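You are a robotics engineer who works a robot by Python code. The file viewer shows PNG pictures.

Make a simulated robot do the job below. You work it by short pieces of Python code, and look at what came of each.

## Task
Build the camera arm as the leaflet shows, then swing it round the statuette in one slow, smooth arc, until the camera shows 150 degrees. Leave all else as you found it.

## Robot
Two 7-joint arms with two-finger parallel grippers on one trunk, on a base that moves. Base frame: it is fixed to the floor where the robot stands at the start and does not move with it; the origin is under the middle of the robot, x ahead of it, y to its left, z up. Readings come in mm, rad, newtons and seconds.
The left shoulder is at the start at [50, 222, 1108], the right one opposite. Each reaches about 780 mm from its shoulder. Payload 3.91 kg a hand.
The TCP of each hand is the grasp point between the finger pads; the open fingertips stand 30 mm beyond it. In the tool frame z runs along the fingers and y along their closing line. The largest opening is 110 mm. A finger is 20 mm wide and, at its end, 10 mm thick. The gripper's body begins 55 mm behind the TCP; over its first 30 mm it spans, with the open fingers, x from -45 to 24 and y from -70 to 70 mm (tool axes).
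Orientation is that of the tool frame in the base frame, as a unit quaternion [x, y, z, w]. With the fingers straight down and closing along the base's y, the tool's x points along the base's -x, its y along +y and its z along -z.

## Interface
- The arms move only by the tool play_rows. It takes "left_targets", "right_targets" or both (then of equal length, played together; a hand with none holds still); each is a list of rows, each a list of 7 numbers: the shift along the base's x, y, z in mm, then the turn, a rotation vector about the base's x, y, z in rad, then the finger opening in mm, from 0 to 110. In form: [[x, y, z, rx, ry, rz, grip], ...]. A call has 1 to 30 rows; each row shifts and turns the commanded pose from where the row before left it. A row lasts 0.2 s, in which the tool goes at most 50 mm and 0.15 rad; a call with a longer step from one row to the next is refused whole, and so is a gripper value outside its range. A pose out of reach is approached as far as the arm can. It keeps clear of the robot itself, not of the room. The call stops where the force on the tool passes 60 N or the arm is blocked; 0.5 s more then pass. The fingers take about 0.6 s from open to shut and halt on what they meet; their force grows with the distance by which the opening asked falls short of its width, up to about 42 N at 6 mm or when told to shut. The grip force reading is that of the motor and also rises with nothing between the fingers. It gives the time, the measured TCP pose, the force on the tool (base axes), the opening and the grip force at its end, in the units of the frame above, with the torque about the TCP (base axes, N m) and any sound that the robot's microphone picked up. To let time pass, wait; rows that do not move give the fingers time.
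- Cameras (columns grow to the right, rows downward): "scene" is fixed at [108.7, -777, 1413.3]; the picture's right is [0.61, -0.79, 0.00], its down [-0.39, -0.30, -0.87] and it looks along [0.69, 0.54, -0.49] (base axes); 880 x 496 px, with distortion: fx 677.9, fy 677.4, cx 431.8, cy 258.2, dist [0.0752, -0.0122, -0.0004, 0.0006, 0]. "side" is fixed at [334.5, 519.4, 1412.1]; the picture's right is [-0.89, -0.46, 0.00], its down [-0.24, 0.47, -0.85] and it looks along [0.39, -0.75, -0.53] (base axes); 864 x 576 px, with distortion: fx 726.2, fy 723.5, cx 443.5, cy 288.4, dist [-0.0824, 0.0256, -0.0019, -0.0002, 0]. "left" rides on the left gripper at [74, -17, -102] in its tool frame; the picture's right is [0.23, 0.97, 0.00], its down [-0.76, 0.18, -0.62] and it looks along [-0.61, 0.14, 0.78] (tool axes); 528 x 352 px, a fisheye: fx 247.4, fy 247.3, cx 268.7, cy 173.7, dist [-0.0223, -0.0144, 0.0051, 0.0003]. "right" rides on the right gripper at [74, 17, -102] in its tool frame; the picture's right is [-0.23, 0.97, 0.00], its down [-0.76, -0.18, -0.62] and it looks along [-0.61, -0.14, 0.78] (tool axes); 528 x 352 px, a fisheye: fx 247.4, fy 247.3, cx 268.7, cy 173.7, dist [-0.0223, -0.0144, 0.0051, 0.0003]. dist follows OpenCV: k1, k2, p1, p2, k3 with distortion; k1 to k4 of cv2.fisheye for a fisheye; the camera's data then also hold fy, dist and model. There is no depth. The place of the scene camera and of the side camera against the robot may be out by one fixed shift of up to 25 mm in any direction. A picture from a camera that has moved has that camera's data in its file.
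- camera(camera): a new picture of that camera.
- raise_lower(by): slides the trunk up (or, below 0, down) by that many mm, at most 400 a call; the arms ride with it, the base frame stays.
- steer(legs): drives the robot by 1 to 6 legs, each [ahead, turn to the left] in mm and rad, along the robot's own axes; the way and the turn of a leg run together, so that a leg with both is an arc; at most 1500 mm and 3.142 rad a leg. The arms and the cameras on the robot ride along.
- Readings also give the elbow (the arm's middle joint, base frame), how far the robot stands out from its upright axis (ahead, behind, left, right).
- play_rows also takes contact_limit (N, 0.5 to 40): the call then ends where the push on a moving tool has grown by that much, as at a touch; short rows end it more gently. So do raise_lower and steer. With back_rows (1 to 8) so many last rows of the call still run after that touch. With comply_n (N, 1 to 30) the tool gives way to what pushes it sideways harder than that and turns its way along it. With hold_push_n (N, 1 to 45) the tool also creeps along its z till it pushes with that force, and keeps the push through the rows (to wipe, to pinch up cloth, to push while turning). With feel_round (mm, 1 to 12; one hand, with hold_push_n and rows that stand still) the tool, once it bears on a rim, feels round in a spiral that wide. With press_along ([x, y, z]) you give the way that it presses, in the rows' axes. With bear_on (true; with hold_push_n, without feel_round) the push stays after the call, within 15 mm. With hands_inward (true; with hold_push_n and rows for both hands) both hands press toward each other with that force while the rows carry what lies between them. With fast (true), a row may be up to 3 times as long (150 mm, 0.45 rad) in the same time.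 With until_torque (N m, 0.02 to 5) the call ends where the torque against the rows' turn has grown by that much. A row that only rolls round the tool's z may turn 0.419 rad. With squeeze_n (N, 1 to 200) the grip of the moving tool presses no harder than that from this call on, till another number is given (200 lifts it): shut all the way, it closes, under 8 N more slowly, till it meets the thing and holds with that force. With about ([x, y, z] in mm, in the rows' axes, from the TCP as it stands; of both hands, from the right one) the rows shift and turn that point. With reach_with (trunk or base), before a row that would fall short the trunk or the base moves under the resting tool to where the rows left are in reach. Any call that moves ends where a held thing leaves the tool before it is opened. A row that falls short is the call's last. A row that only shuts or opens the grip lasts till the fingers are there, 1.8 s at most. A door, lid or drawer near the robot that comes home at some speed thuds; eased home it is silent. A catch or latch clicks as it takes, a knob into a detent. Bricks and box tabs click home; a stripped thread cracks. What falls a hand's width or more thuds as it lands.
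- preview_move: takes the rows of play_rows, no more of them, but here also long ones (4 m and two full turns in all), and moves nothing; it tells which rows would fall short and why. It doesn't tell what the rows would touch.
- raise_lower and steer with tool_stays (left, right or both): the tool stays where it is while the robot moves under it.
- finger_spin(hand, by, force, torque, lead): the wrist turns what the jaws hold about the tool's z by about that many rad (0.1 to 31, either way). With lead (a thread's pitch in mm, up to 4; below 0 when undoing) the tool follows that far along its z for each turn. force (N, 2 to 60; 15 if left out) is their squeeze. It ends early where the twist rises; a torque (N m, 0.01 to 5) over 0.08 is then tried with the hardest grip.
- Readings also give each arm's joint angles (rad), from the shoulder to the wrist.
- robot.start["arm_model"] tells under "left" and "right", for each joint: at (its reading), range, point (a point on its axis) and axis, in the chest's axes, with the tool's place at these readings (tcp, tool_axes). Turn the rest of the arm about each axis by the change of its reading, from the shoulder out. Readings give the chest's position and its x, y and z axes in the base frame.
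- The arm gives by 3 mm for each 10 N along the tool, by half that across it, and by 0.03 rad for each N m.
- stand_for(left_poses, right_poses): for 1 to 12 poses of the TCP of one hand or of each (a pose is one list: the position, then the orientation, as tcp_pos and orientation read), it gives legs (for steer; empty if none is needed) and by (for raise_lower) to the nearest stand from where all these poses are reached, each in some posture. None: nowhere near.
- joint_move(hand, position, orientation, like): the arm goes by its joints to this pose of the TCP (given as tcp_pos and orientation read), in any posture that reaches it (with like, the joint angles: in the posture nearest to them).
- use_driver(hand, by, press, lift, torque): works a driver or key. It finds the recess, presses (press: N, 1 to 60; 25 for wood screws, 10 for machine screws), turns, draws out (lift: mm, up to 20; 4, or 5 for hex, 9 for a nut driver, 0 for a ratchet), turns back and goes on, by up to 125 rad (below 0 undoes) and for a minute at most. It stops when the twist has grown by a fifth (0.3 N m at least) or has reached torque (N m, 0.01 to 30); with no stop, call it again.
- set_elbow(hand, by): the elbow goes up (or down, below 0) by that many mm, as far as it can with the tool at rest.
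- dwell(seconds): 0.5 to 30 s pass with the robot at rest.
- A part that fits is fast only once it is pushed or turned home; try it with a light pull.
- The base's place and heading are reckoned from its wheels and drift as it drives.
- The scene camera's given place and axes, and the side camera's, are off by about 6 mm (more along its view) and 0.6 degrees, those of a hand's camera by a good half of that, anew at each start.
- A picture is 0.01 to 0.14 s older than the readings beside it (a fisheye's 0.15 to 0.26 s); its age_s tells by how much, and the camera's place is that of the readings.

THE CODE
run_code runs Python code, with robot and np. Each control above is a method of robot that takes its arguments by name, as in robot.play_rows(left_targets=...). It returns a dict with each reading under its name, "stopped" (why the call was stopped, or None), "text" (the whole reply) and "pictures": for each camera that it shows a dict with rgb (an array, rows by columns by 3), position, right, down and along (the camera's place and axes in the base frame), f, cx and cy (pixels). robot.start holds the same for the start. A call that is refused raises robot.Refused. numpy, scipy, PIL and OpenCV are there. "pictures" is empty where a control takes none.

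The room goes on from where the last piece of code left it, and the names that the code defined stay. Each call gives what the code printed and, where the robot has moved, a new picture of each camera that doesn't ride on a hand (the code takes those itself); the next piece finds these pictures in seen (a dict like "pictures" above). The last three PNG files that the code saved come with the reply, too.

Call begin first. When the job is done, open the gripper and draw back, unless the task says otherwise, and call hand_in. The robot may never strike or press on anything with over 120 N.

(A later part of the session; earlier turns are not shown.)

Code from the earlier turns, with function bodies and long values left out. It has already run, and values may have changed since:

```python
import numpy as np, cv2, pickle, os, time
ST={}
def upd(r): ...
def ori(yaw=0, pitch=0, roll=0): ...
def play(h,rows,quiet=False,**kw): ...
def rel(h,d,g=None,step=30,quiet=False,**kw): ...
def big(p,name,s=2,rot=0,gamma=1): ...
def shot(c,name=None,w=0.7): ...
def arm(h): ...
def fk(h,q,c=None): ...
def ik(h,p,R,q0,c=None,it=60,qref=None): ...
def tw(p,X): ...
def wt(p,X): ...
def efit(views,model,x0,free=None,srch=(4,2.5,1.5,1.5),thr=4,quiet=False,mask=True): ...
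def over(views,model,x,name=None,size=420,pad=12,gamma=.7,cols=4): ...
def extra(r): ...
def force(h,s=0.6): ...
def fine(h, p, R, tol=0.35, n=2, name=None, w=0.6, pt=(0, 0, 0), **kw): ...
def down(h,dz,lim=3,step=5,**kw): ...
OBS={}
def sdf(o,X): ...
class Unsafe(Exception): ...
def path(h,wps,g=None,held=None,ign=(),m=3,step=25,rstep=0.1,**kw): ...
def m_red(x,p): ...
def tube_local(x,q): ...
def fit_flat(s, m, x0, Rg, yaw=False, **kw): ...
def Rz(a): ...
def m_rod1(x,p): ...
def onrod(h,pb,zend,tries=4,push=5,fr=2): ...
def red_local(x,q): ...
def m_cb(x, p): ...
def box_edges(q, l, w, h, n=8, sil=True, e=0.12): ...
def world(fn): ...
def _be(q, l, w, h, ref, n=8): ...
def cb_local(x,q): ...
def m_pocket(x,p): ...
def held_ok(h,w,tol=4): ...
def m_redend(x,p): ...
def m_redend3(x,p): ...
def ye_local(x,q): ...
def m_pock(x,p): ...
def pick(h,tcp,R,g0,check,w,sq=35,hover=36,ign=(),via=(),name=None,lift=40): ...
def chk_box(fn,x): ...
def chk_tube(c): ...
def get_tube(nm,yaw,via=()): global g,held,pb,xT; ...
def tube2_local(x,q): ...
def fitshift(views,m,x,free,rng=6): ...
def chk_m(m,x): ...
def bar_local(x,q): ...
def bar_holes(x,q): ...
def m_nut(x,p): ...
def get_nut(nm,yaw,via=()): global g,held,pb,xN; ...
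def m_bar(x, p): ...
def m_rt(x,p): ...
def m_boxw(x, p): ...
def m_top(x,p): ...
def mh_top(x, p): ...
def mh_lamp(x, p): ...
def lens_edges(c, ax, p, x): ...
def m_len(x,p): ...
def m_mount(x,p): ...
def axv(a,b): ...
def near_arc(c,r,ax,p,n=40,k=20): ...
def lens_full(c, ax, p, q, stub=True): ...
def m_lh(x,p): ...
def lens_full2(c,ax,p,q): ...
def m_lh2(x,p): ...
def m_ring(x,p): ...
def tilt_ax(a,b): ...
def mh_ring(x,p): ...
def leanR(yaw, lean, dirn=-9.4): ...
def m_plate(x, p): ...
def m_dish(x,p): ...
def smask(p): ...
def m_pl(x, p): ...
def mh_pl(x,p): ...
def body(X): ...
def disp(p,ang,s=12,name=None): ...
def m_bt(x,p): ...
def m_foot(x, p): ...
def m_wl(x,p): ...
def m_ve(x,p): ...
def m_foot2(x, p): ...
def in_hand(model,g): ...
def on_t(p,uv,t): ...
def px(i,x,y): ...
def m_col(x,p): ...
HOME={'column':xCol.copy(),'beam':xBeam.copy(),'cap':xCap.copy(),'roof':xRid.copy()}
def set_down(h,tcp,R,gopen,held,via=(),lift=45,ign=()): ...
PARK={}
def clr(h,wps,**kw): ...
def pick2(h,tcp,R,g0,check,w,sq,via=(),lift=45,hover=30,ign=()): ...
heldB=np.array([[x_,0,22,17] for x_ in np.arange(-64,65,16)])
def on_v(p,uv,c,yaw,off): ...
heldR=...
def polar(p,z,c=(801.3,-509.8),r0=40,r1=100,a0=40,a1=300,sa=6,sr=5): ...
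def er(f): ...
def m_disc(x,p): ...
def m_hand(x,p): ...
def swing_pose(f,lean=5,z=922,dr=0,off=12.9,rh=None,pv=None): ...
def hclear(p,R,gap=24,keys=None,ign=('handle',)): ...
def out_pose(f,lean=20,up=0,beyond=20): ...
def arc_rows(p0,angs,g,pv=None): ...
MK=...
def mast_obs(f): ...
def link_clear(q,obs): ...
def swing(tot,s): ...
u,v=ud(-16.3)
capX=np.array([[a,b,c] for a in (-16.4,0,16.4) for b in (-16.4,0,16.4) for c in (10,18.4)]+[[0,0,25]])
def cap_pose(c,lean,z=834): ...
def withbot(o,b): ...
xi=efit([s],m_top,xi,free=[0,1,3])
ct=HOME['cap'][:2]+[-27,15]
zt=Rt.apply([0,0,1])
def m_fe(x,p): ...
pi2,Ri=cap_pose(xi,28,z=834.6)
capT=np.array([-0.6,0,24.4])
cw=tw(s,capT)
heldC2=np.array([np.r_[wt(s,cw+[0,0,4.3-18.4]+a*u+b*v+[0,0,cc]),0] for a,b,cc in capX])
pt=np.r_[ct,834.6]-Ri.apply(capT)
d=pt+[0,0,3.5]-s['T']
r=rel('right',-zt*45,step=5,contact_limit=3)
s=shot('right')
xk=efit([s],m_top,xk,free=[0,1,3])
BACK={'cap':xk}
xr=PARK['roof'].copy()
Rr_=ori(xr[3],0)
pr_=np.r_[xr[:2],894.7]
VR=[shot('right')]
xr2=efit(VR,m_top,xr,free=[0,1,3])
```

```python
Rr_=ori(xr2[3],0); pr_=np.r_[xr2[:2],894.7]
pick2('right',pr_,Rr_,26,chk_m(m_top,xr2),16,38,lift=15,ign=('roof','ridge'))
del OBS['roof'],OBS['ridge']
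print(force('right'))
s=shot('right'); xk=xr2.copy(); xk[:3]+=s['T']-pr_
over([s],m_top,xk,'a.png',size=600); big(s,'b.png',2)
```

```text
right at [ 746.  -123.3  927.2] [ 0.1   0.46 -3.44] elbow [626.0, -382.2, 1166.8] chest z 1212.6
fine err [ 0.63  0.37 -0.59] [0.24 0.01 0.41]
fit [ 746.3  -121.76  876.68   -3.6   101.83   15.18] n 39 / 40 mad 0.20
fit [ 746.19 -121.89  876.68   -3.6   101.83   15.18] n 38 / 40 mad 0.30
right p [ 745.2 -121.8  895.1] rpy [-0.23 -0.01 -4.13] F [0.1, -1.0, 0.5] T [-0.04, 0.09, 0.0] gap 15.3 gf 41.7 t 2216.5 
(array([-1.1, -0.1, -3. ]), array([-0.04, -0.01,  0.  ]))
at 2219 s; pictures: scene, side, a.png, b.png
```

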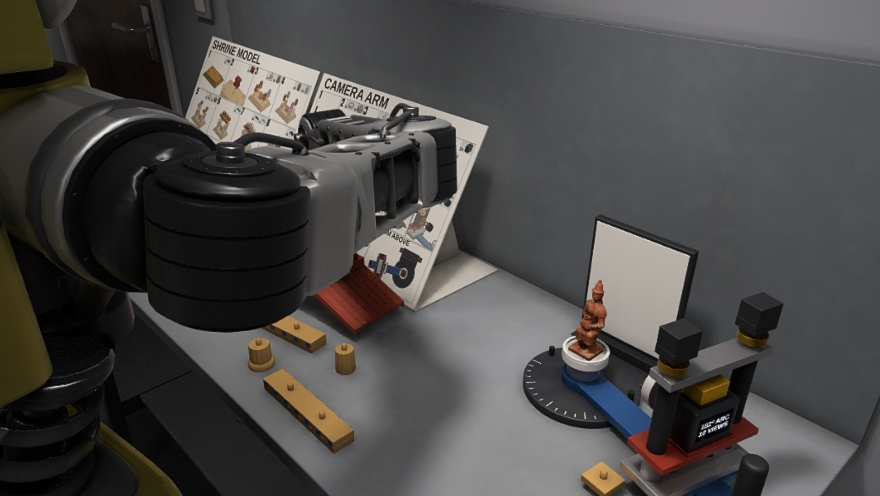

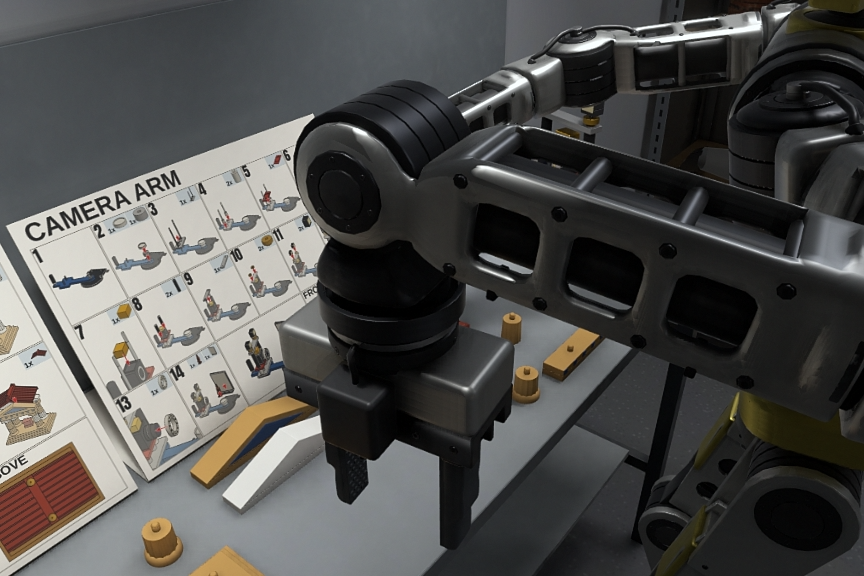

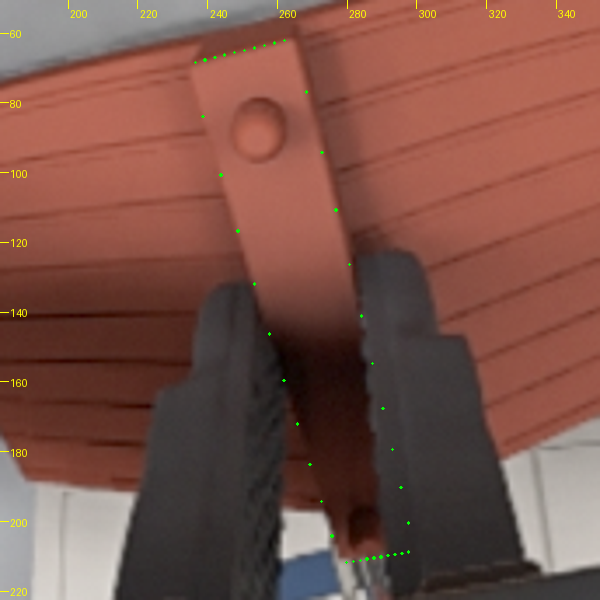

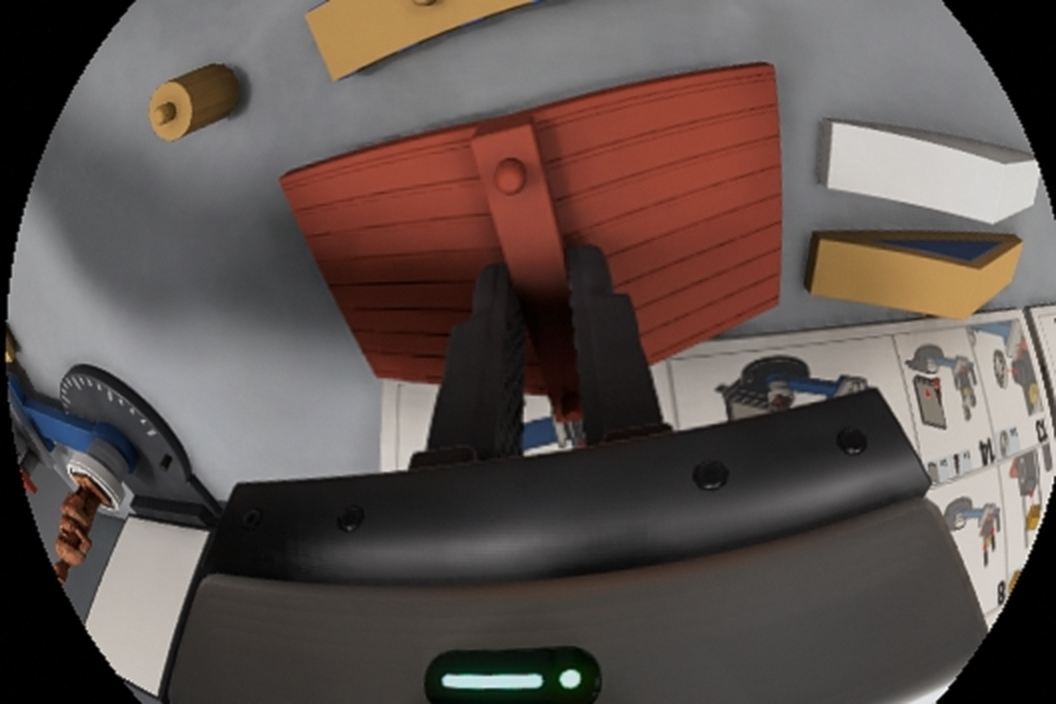

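```python
hr=HOME['roof']; Rh=ori(hr[3],0); ph=np.r_[hr[:2]+[-2,0],894.7]
path('right',[(pr_+[-5,0,65],Rr_),((690,-260,960),Rr_),((590,-430,960),Rh),((560,-560,955),Rh),(ph+[-4,0,45],Rh)],held=heldR,ign=('table',),m=7,step=14)
print(force('right'))
s=shot('right'); xk=hr.copy(); xk[:2]=s['T'][:2]; xk[2]=876.68+s['T'][2]-894.7
over([s],m_top,xk,'a.png',size=600); big(s,'b.png',2); arm('right')
print(clr('right',[(ph+[0,0,2],Rh)],held=heldR,ign=('table',)))
```

```text
right at [ 561.8 -614.5  938.5] [ 0.12 -0.34 -3.44] elbow [321.3, -758.1, 1206.9] chest z 1210.8
(array([-1. , -0.7, -2.1]), array([ 0.01, -0.01,  0.  ]))
right q [1.482, 1.686, -1.824, 2.283, -1.794, 1.302, -2.464] elbow [322.2, -758.9, 1205.9] chest [294.1, -237.9, 1210.8] base [295.6, -236.7, -0.01]
8
at 2230 s; pictures: scene, side, a.png, b.png
```

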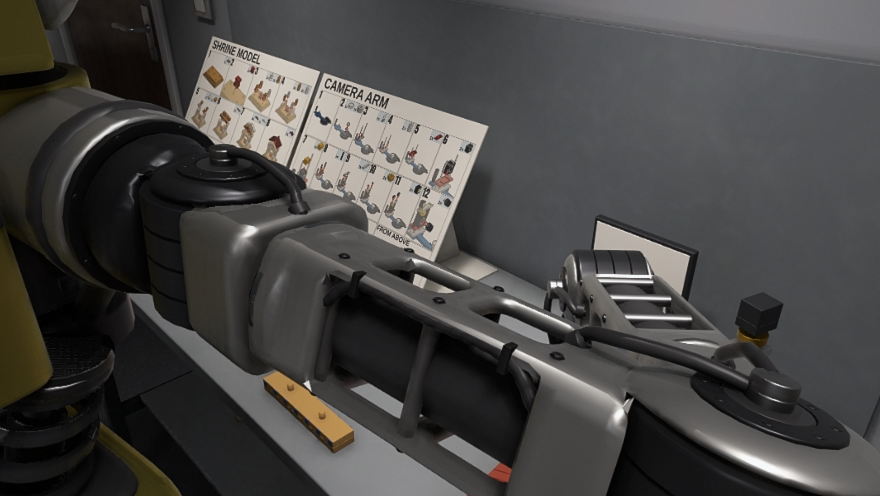

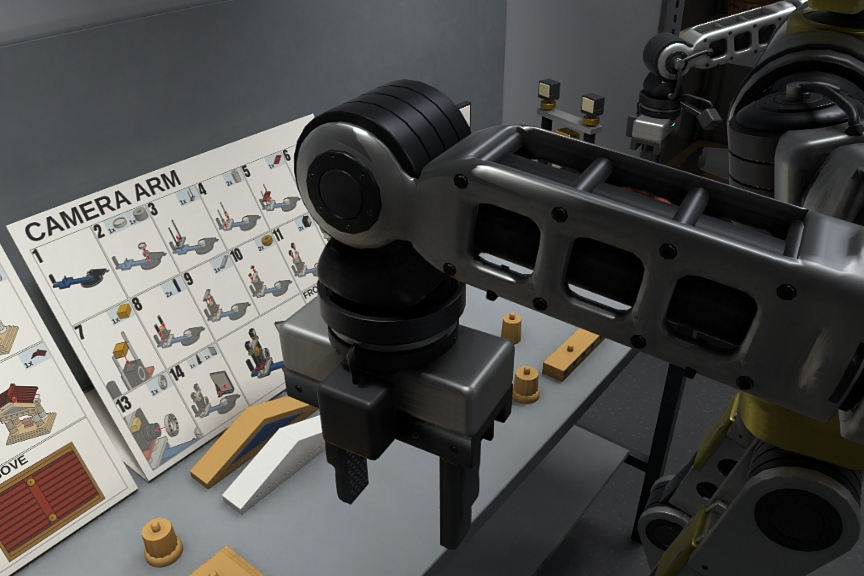

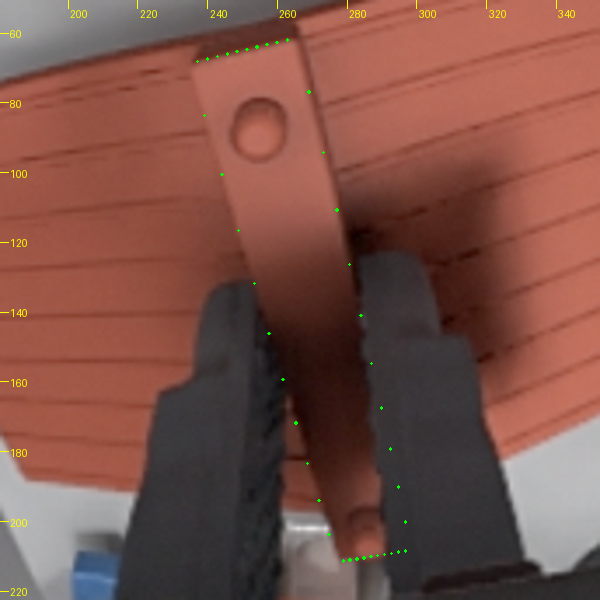

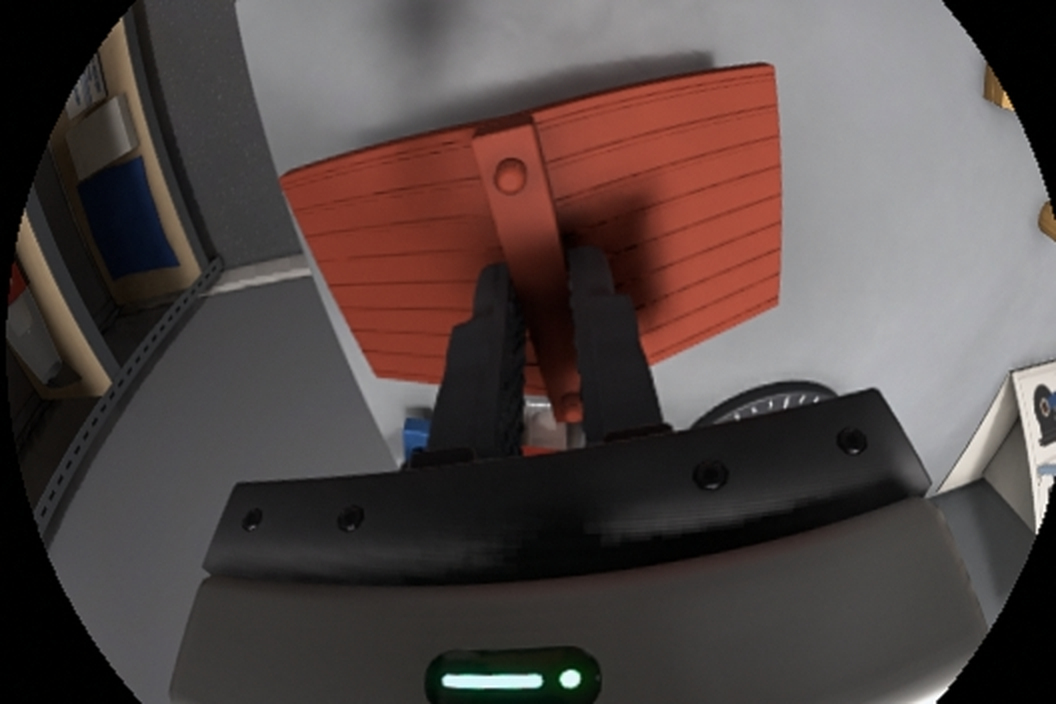

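```python
set_down('right',ph,Rh,28,heldR,ign=('table',))
s=shot('right'); xk=hr.copy(); xk[:2]=ph[:2]
xk=efit([s],m_top,xk,free=[0,1,3]); over([s],m_top,xk,'a.png',size=600); big(s,'b.png',2)
print('roof off home',np.linalg.norm(xk[:2]-hr[:2]),xk[3]-hr[3]); BACK['roof']=xk
OBS['roof']=('box',xk[0],xk[1],xk[3],104,190,862); OBS['ridge']=('box',xk[0],xk[1],xk[3],104,16,882)
```

```text
right at [ 567.6 -615.3  903.3] [ 0.1   0.46 -3.44] elbow [344.4, -756.1, 1206.4] chest z 1210.8
fine err [-0.78  0.3  -0.03] [-0.22 -0.29 -0.21]
   >> stopped in row 9 (right hand): the force on the tool changed by as much as was asked; the commanded pose now lies on the row's line, as far along as the tool got
set down at [ 569.29 -614.6   894.94] wanted [ 567.61 -614.49  894.7 ] True
fit [ 569.33 -614.53  876.68   -3.43  101.83   15.18] n 40 / 40 mad 0.54
roof off home 0.28299539878562124 0.22754149370466603
at 2241 s; pictures: scene, side, a.png, b.png
```

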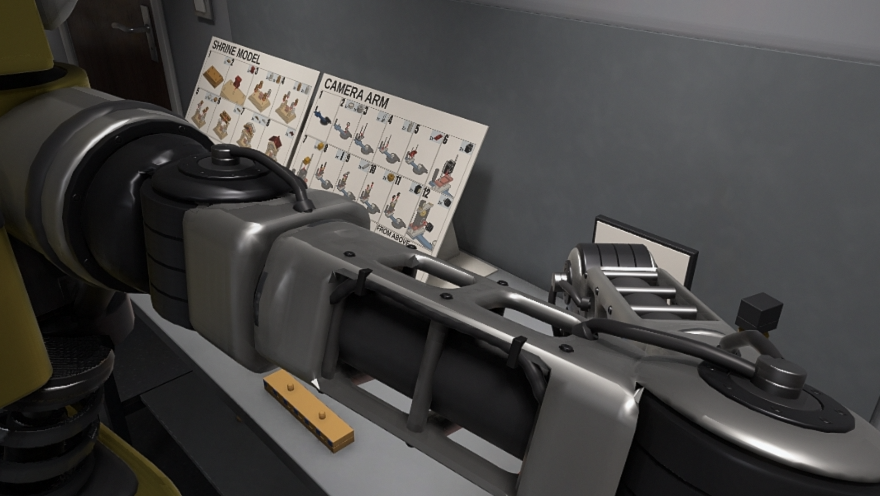

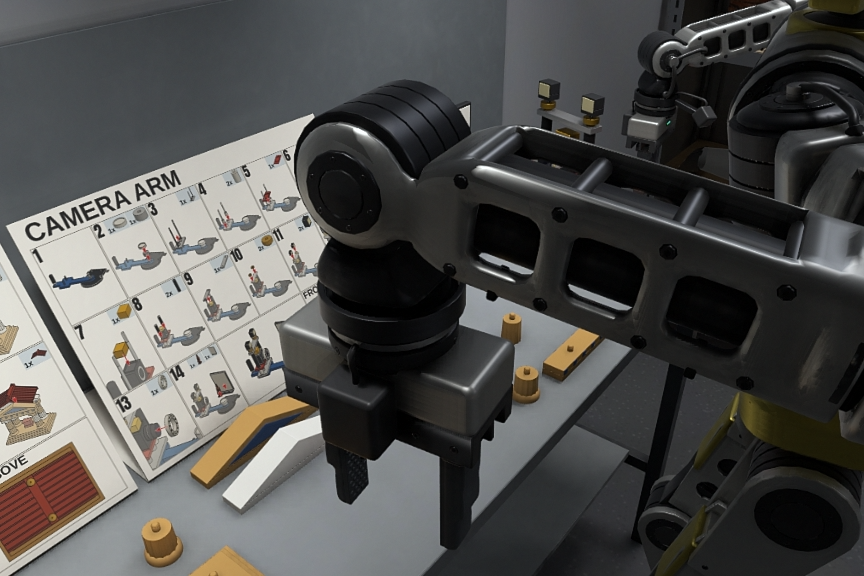

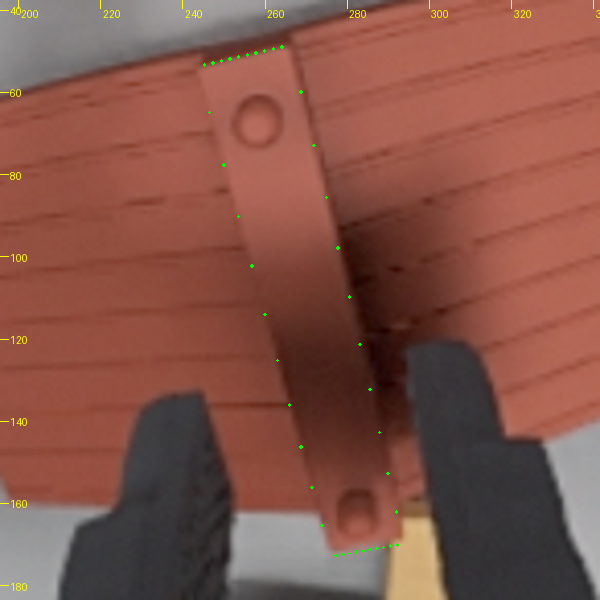

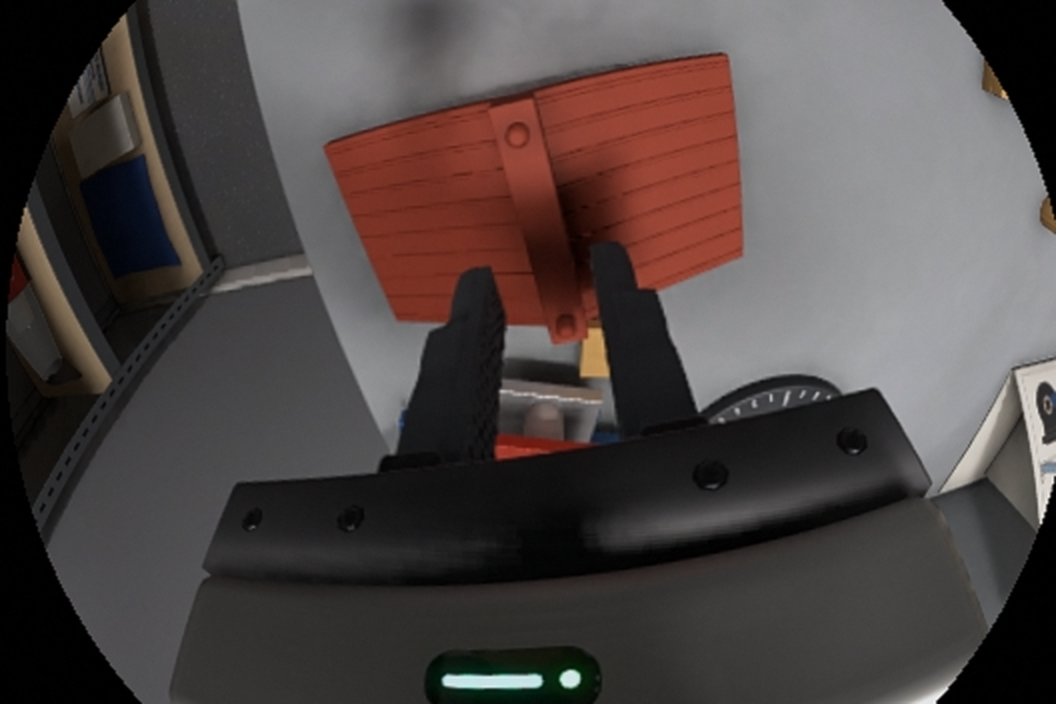

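```python
xo=PARK['column'].copy(); Ro=ori(-8,0); po_=np.r_[xo[:2],857.]
path('right',[((580,-560,965),ori(-5,0)),((630,-380,960),ori(-10,0)),(po_+[15,-10,80],ori(-25,0))],g=44,m=6)
VO=[shot('right')]
path('right',[(po_+[0,0,40],Ro)],g=44,m=6)
VO.append(shot('right'))
xo2=efit(VO,m_col,xo,free=[0,1]); print(xo2-xo)
over(VO,m_col,xo2,'a.png',size=500); big(VO[1],'b.png',2)
```

```text
right at [ 654.2 -249.4  937.7] [  0.19  -0.31 -25.07] elbow [627.8, -534.5, 1162.1] chest z 1209.3
right at [ 640.6 -240.2  898.1] [-0.11 -0.01 -8.38] elbow [627.4, -524.8, 1147.1] chest z 1209.3
fit [ 639.88 -238.39  854.84   12.11] n 60 / 64 mad 0.35
[0.46 0.12 0.   0.  ]
at 2247 s; pictures: scene, side, a.png, b.png
```

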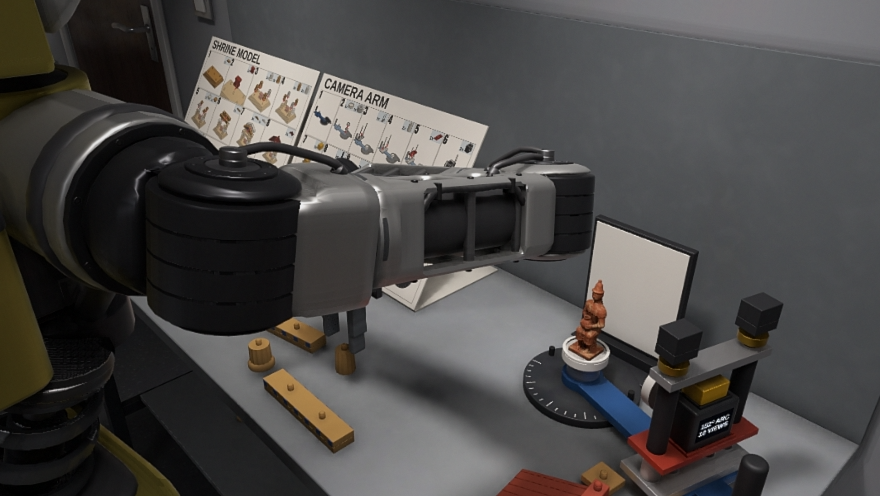

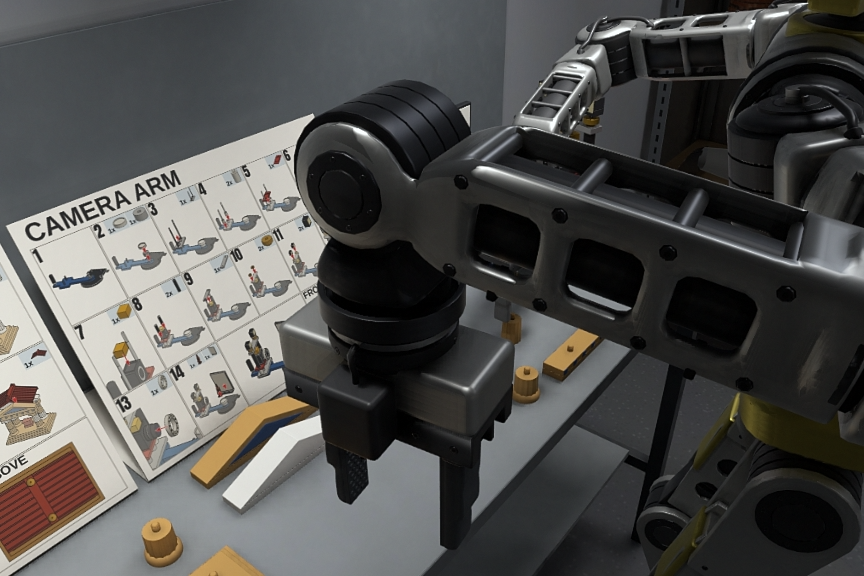

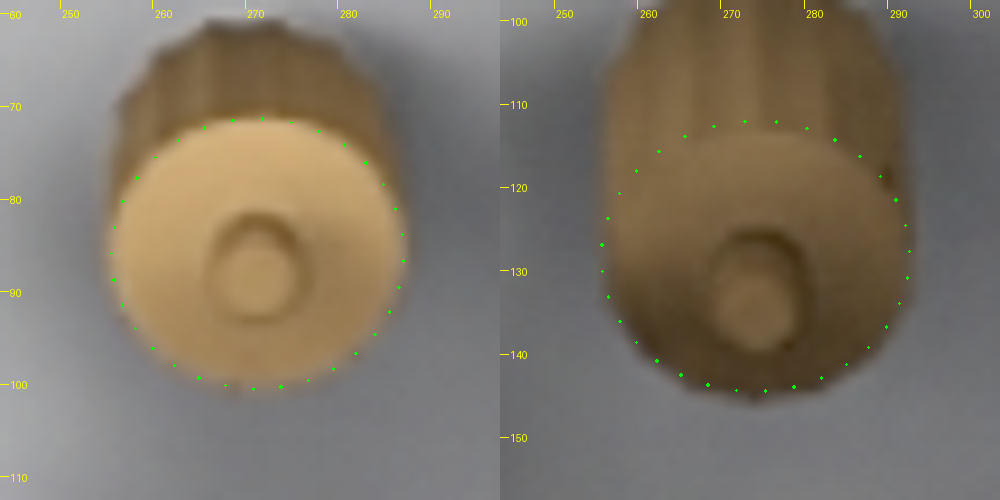

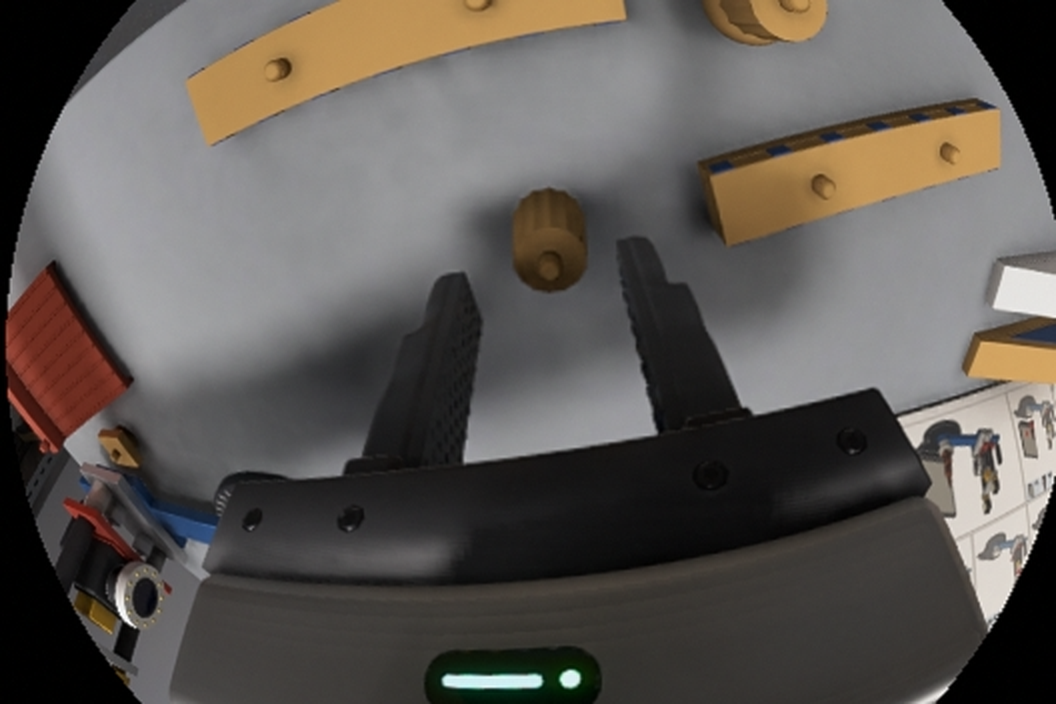

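```python
Ro=ori(8,0); po_=np.r_[xo2[:2],860.]
pick2('right',po_,Ro,42,chk_m(m_col,xo2),28,18,lift=25,ign=('column',))
del OBS['column']
s=shot('right'); xk=xo2.copy(); xk[:3]+=s['T']-po_
xk2=efit([s],m_col,xk,free=[0,1]); print(xk2-xk)
over([s],m_col,xk,'a.png',size=500); big(s,'b.png',2)
```

```text
right at [ 638.5 -236.8  891.2] [-0.24 -0.1   8.15] elbow [626.4, -518.1, 1145.7] chest z 1209.3
fine err [ 0.7   0.36 -0.36] [ 0.12  0.13 -0.01]
fit [ 639.53 -238.64  854.84   12.11] n 32 / 32 mad 0.19
fit [ 640.68 -238.19  854.84   12.11] n 28 / 32 mad 0.24
right p [ 640.1 -239.4  860.2] rpy [0.25 0.33 8.03] F [-0.1, -1.3, -0.2] T [0.02, 0.02, -0.03] gap 25.8 gf 15.5 t 2254.6 
fit [ 640.69 -239.26  879.36   12.11] n 21 / 32 mad 0.13
[-0.23  0.12  0.    0.  ]
at 2257 s; pictures: scene, side, a.png, b.png
```

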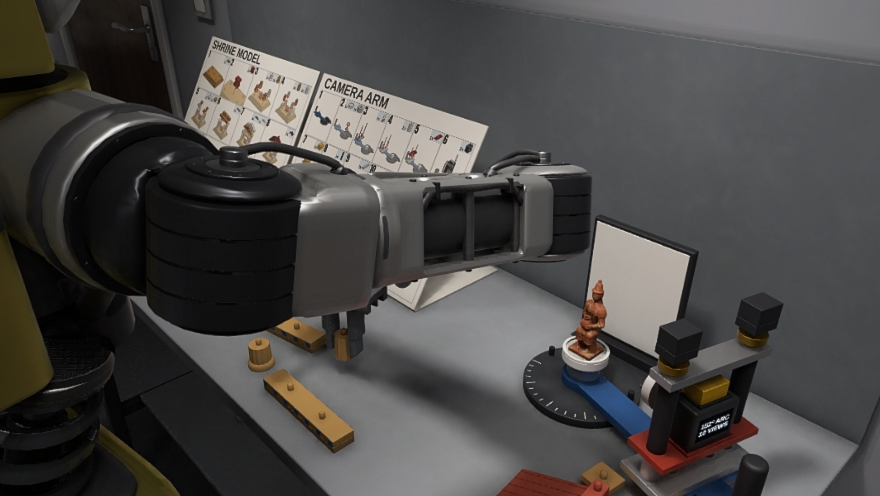

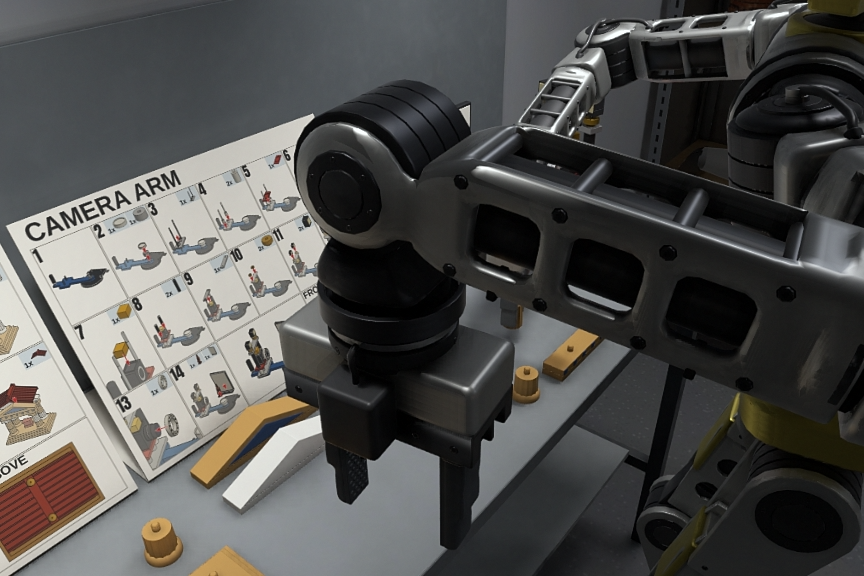

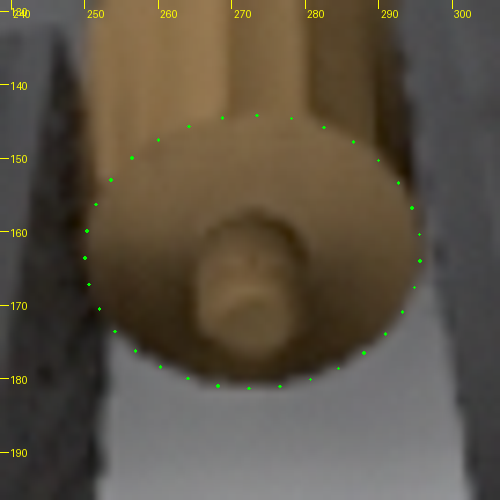

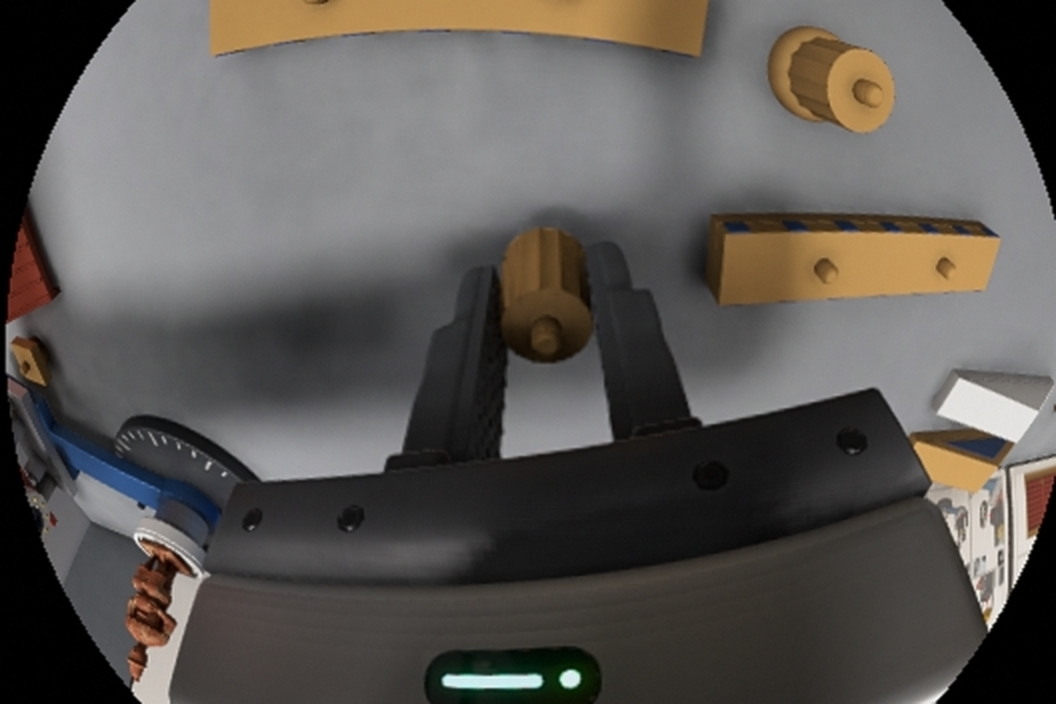

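```python
ho=HOME['column']; ph=np.r_[ho[:2],860.]
heldO=np.array([[0,0,25,14.],[0,0,10,14.]])
set_down('right',ph,Ro,42,heldO,ign=())
s=shot('right'); xk=efit([s],m_col,ho,free=[0,1]); over([s],m_col,xk,'c.png',size=400)
print('column off home',np.linalg.norm(xk[:2]-ho[:2])); BACK['column']=xk
OBS['column']=('cyl',xk[0],xk[1],14.5,861)
xb=PARK['beam'].copy(); Rb=ori(xb[3]-180,0); pb=np.r_[xb[:2],854.5]
path('right',[((660,-350,935),ori(-20,0)),(pb+[15,-15,85],ori(-80,0))],g=46,m=6)
VB=[shot('right')]
path('right',[(pb+[0,0,40],Rb)],g=46,m=6)
VB.append(shot('right'))
xb2=efit(VB,m_top,xb,free=[0,1,3]); print(xb2-xb)
over(VB,m_top,xb2,'a.png',size=600); big(VB[1],'b.png',2); arm('right')
```

```text
right at [ 686.2 -378.1  868.9] [-0.11  0.01  8.02] elbow [580.1, -628.9, 1156.9] chest z 1209.3
fine err [-0.37 -1.17 -0.66] [ 0.1   0.08 -0.04]
   >> stopped in row 10 (right hand): the force on the tool changed by as much as was asked; the commanded pose now lies on the row's line, as far along as the tool got
set down at [ 687.75 -380.62  859.6 ] wanted [ 687.76 -379.96  860.  ] True
fit [ 687.5  -379.95  854.84   12.11] n 32 / 32 mad 0.19
column off home 0.2620305274080341
right at [ 563.  -279.3  940.3] [  0.34   0.13 -79.93] elbow [612.7, -564.5, 1145.0] chest z 1211.8
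right at [ 546.4 -261.4  895.3] [ -0.24  -0.1  -99.98] elbow [608.6, -541.2, 1110.1] chest z 1210.3
fit [ 547.63 -262.31  840.21   80.15  154.32   29.3 ] n 64 / 80 mad 0.37
[0.11 0.19 0.   0.13 0.   0.  ]
right q [1.218, 0.335, -1.742, 2.154, -2.002, 1.522, 0.454] elbow [608.6, -541.2, 1110.1] chest [294.1, -238.2, 1210.3] base [295.6, -236.7, -0.01]
at 2276 s; pictures: scene, side, c.png, a.png, b.png
```

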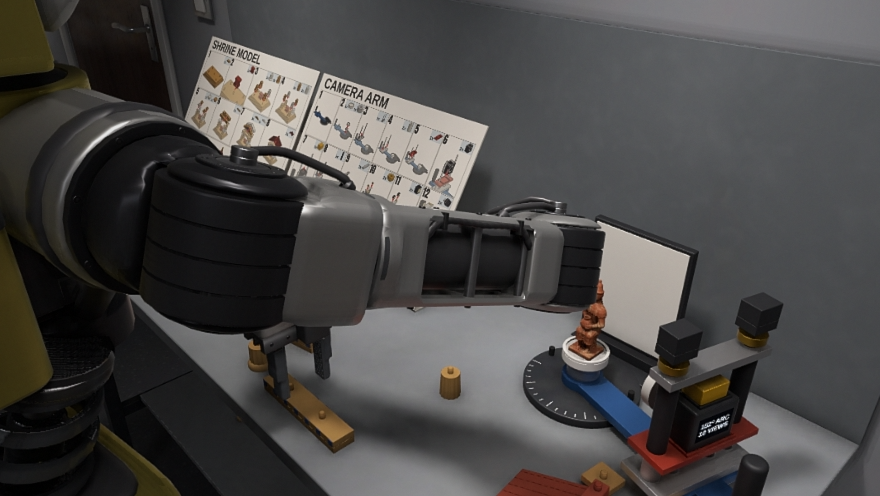

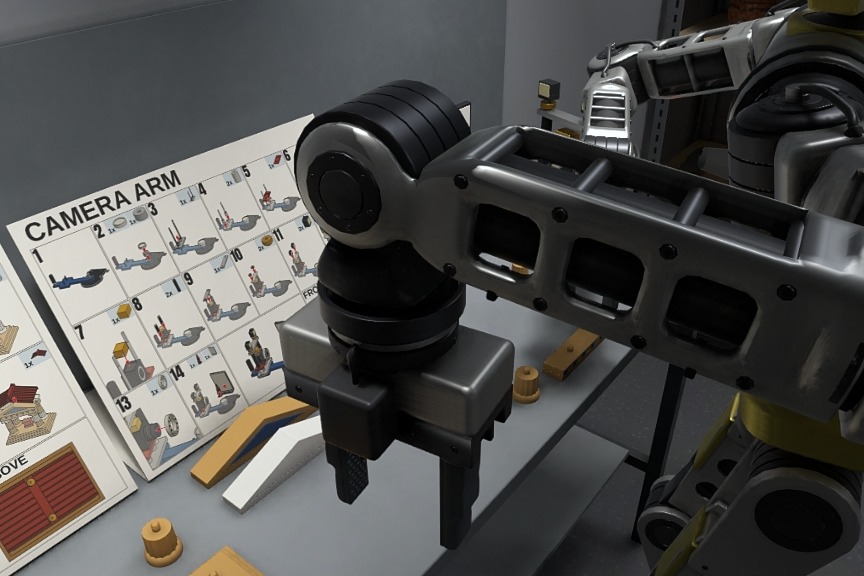

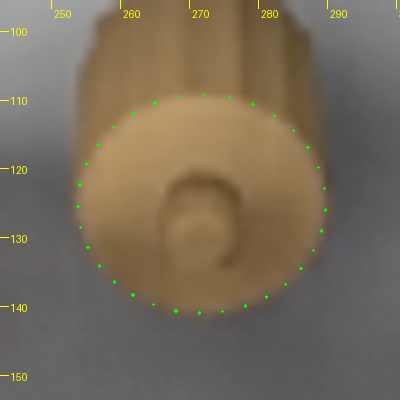

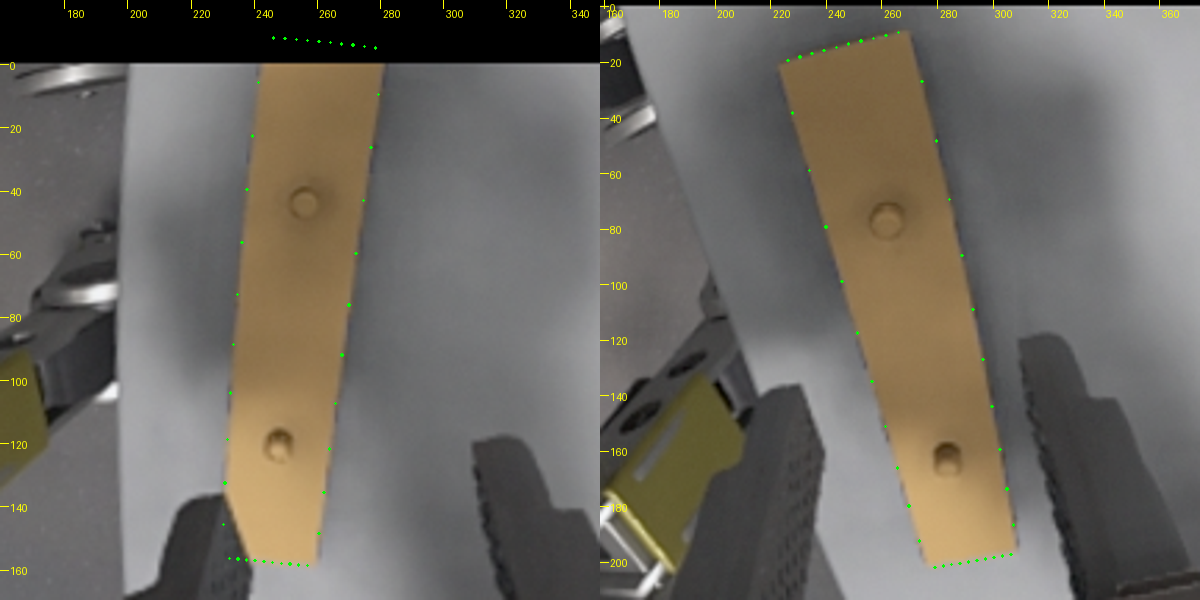

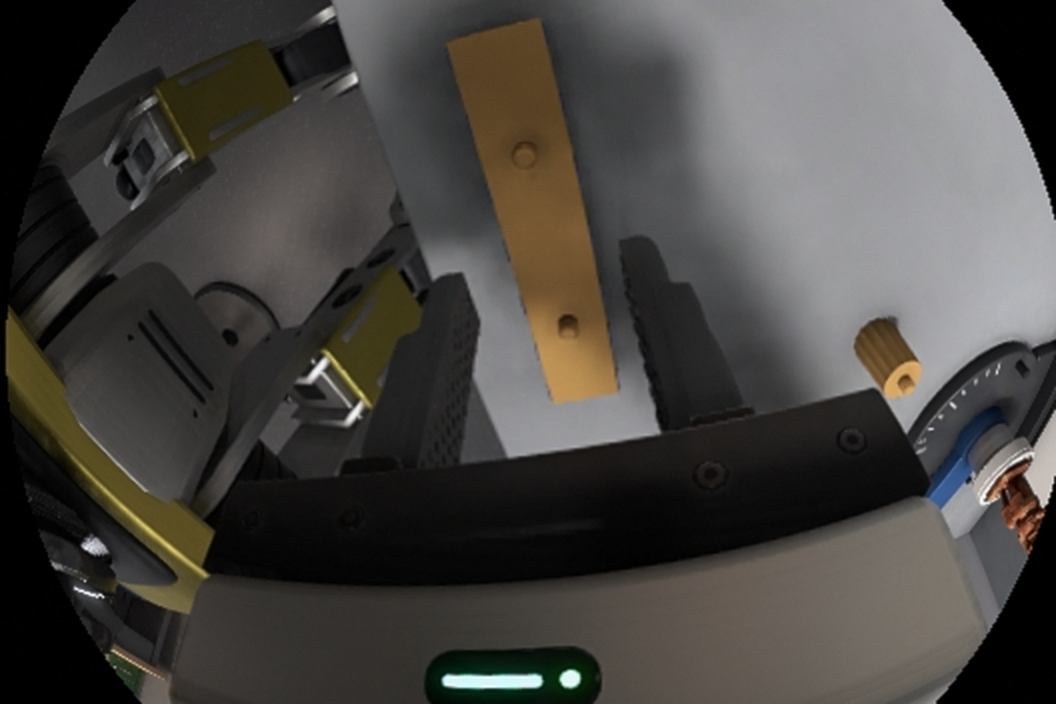

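```python
r=robot.raise_lower(by=25); upd(r); extra(r)
Rb=ori(xb2[3]-180,0); pb=np.r_[xb2[:2],854.5]
pick2('right',pb,Rb,46,chk_m(m_top,xb2),30,25,lift=35,ign=('beam',))
del OBS['beam']
arm('right')
MO={k:OBS[k] for k in MK+['handle','statue','screen']}
print(link_clear(ST['right_joint angles'],MO))
hb=HOME['beam']; Rh=ori(hb[3]-180,0); ph=np.r_[hb[:2],854.5]
q=np.array(ST['right_joint angles'])
for t in np.linspace(0,1,6):
    p=(pb*(1-t)+ph*t)+[0,0,35 if t<1 else 0]; q=ik('right',p,Rh,q); q=q[0] if isinstance(q,tuple) else q
    print(np.round(fk('right',q)[2][3]),link_clear(q,MO))
big(shot('right'),'a.png',2)
```

```text
right at [ 549.5 -262.6  888.1] [ -0.18   0.15 -99.98] elbow [602.7, -544.8, 1115.7] chest z 1234.1
fine err [ 0.94  0.4  -0.52] [-0.26 -0.01  0.2 ]
fit [ 547.03 -261.99  840.21   80.15  154.32   29.3 ] n 40 / 40 mad 0.29
  close: {('finger', 'table'): (4.0, [548.0, -262.0, 854.0])}
fit [ 547.44 -262.56  840.21   80.15  154.32   29.3 ] n 28 / 40 mad 0.30
right p [ 547.2 -263.1  853.6] rpy [ -0.32  -0.03 -99.82] F [1.1, -0.1, 0.4] T [0.0, 0.0, 0.0] gap 29.9 gf 25.2 t 2283.8 
right q [1.168, 0.34, -1.794, 2.103, -2.079, 1.471, 0.422] elbow [602.3, -540.8, 1116.3] chest [293.4, -238.4, 1234.1] base [295.6, -236.7, -0.01]
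{'upper': (59, 'lampF'), 'fore': (59, 'lampF')}
[ 603. -543. 1117.] {'upper': (60, 'lampF'), 'fore': (60, 'lampF')}
[ 596. -574. 1126.] {'upper': (53, 'lampF'), 'fore': (53, 'lampF')}
[ 585. -603. 1136.] {'upper': (57, 'lampF'), 'fore': (57, 'lampF')}
[ 572. -629. 1147.] {'upper': (66, 'lampF'), 'fore': (66, 'lampF')}
[ 556. -653. 1157.] {'upper': (82, 'lampF'), 'fore': (78, 'lampF')}
[ 540. -667. 1150.] {'upper': (90, 'lampF'), 'fore': (74, 'lampF')}
at 2287 s; pictures: scene, side, a.png
```

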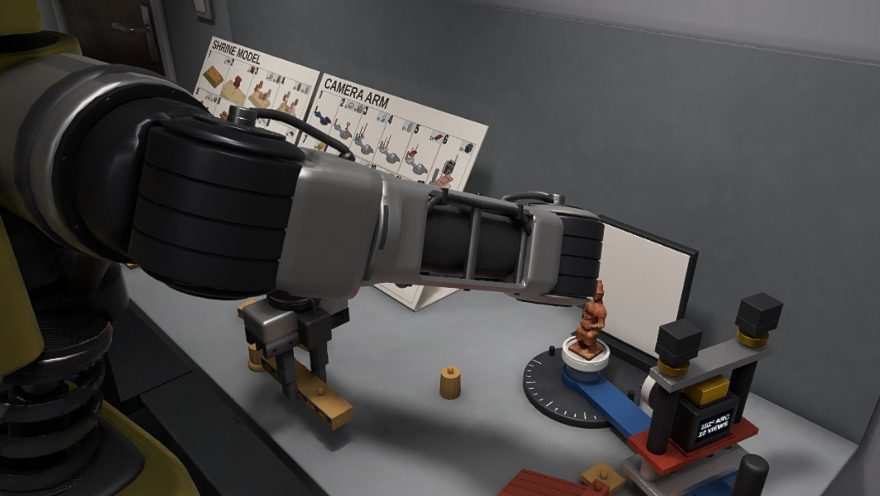

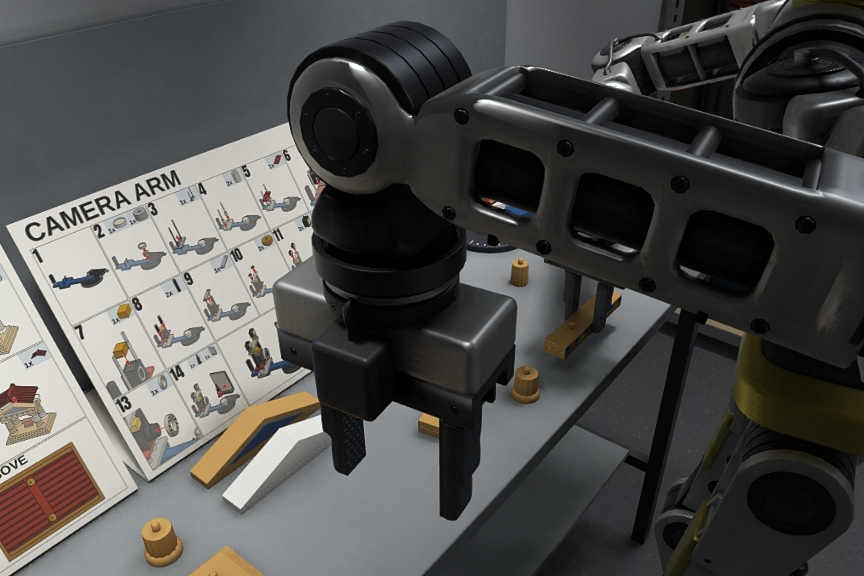

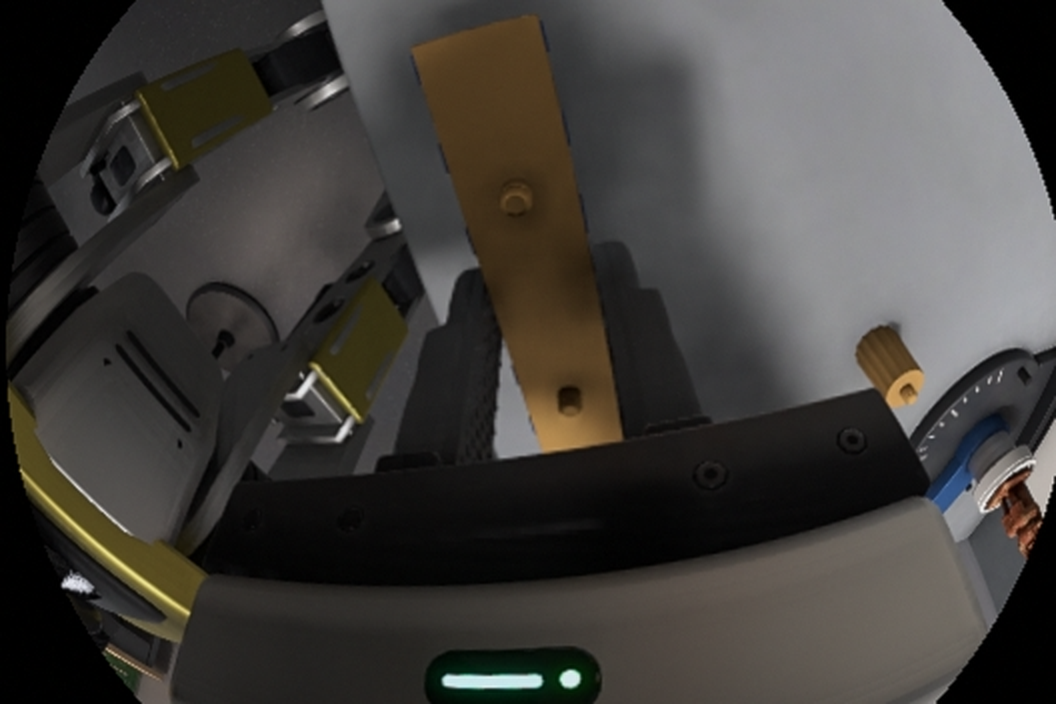

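```python
set_down('right',ph,Rh,46,heldB,via=[((580,-335,892),Rh)])
s=shot('right'); xk=efit([s],m_top,hb,free=[0,1,3]); over([s],m_top,xk,'a.png',size=600); big(s,'b.png',2)
print('beam off home',np.linalg.norm(xk[:2]-hb[:2]),xk[3]-hb[3]); BACK['beam']=xk
OBS['beam']=('box',xk[0],xk[1],xk[3],158,33,845)
arm('right')
```

```text
close: {('held', 'table'): (5.0, [608.0, -407.0, 864.0])}
right at [ 606.5 -406.8  864.9] [  0.11  -0.4  -99.66] elbow [539.4, -670.3, 1151.1] chest z 1237.0
fine err [-0.45 -0.27 -0.9 ] [-0.34  0.21 -0.05]
   >> stopped in row 9 (right hand): the force on the tool changed by as much as was asked; the commanded pose now lies on the row's line, as far along as the tool got
set down at [ 608.25 -407.37  855.06] wanted [ 607.61 -406.64  854.5 ] True
fit [ 609.21 -406.61  840.21   80.24  154.32   29.3 ] n 40 / 40 mad 0.26
beam off home 1.5994918180914444 -0.04961791745581934
right q [1.262, 0.86, -1.791, 2.169, -2.007, 1.321, -0.023] elbow [536.9, -676.2, 1168.6] chest [291.8, -237.6, 1237.0] base [295.6, -236.7, -0.01]
at 2299 s; pictures: scene, side, a.png, b.png
```

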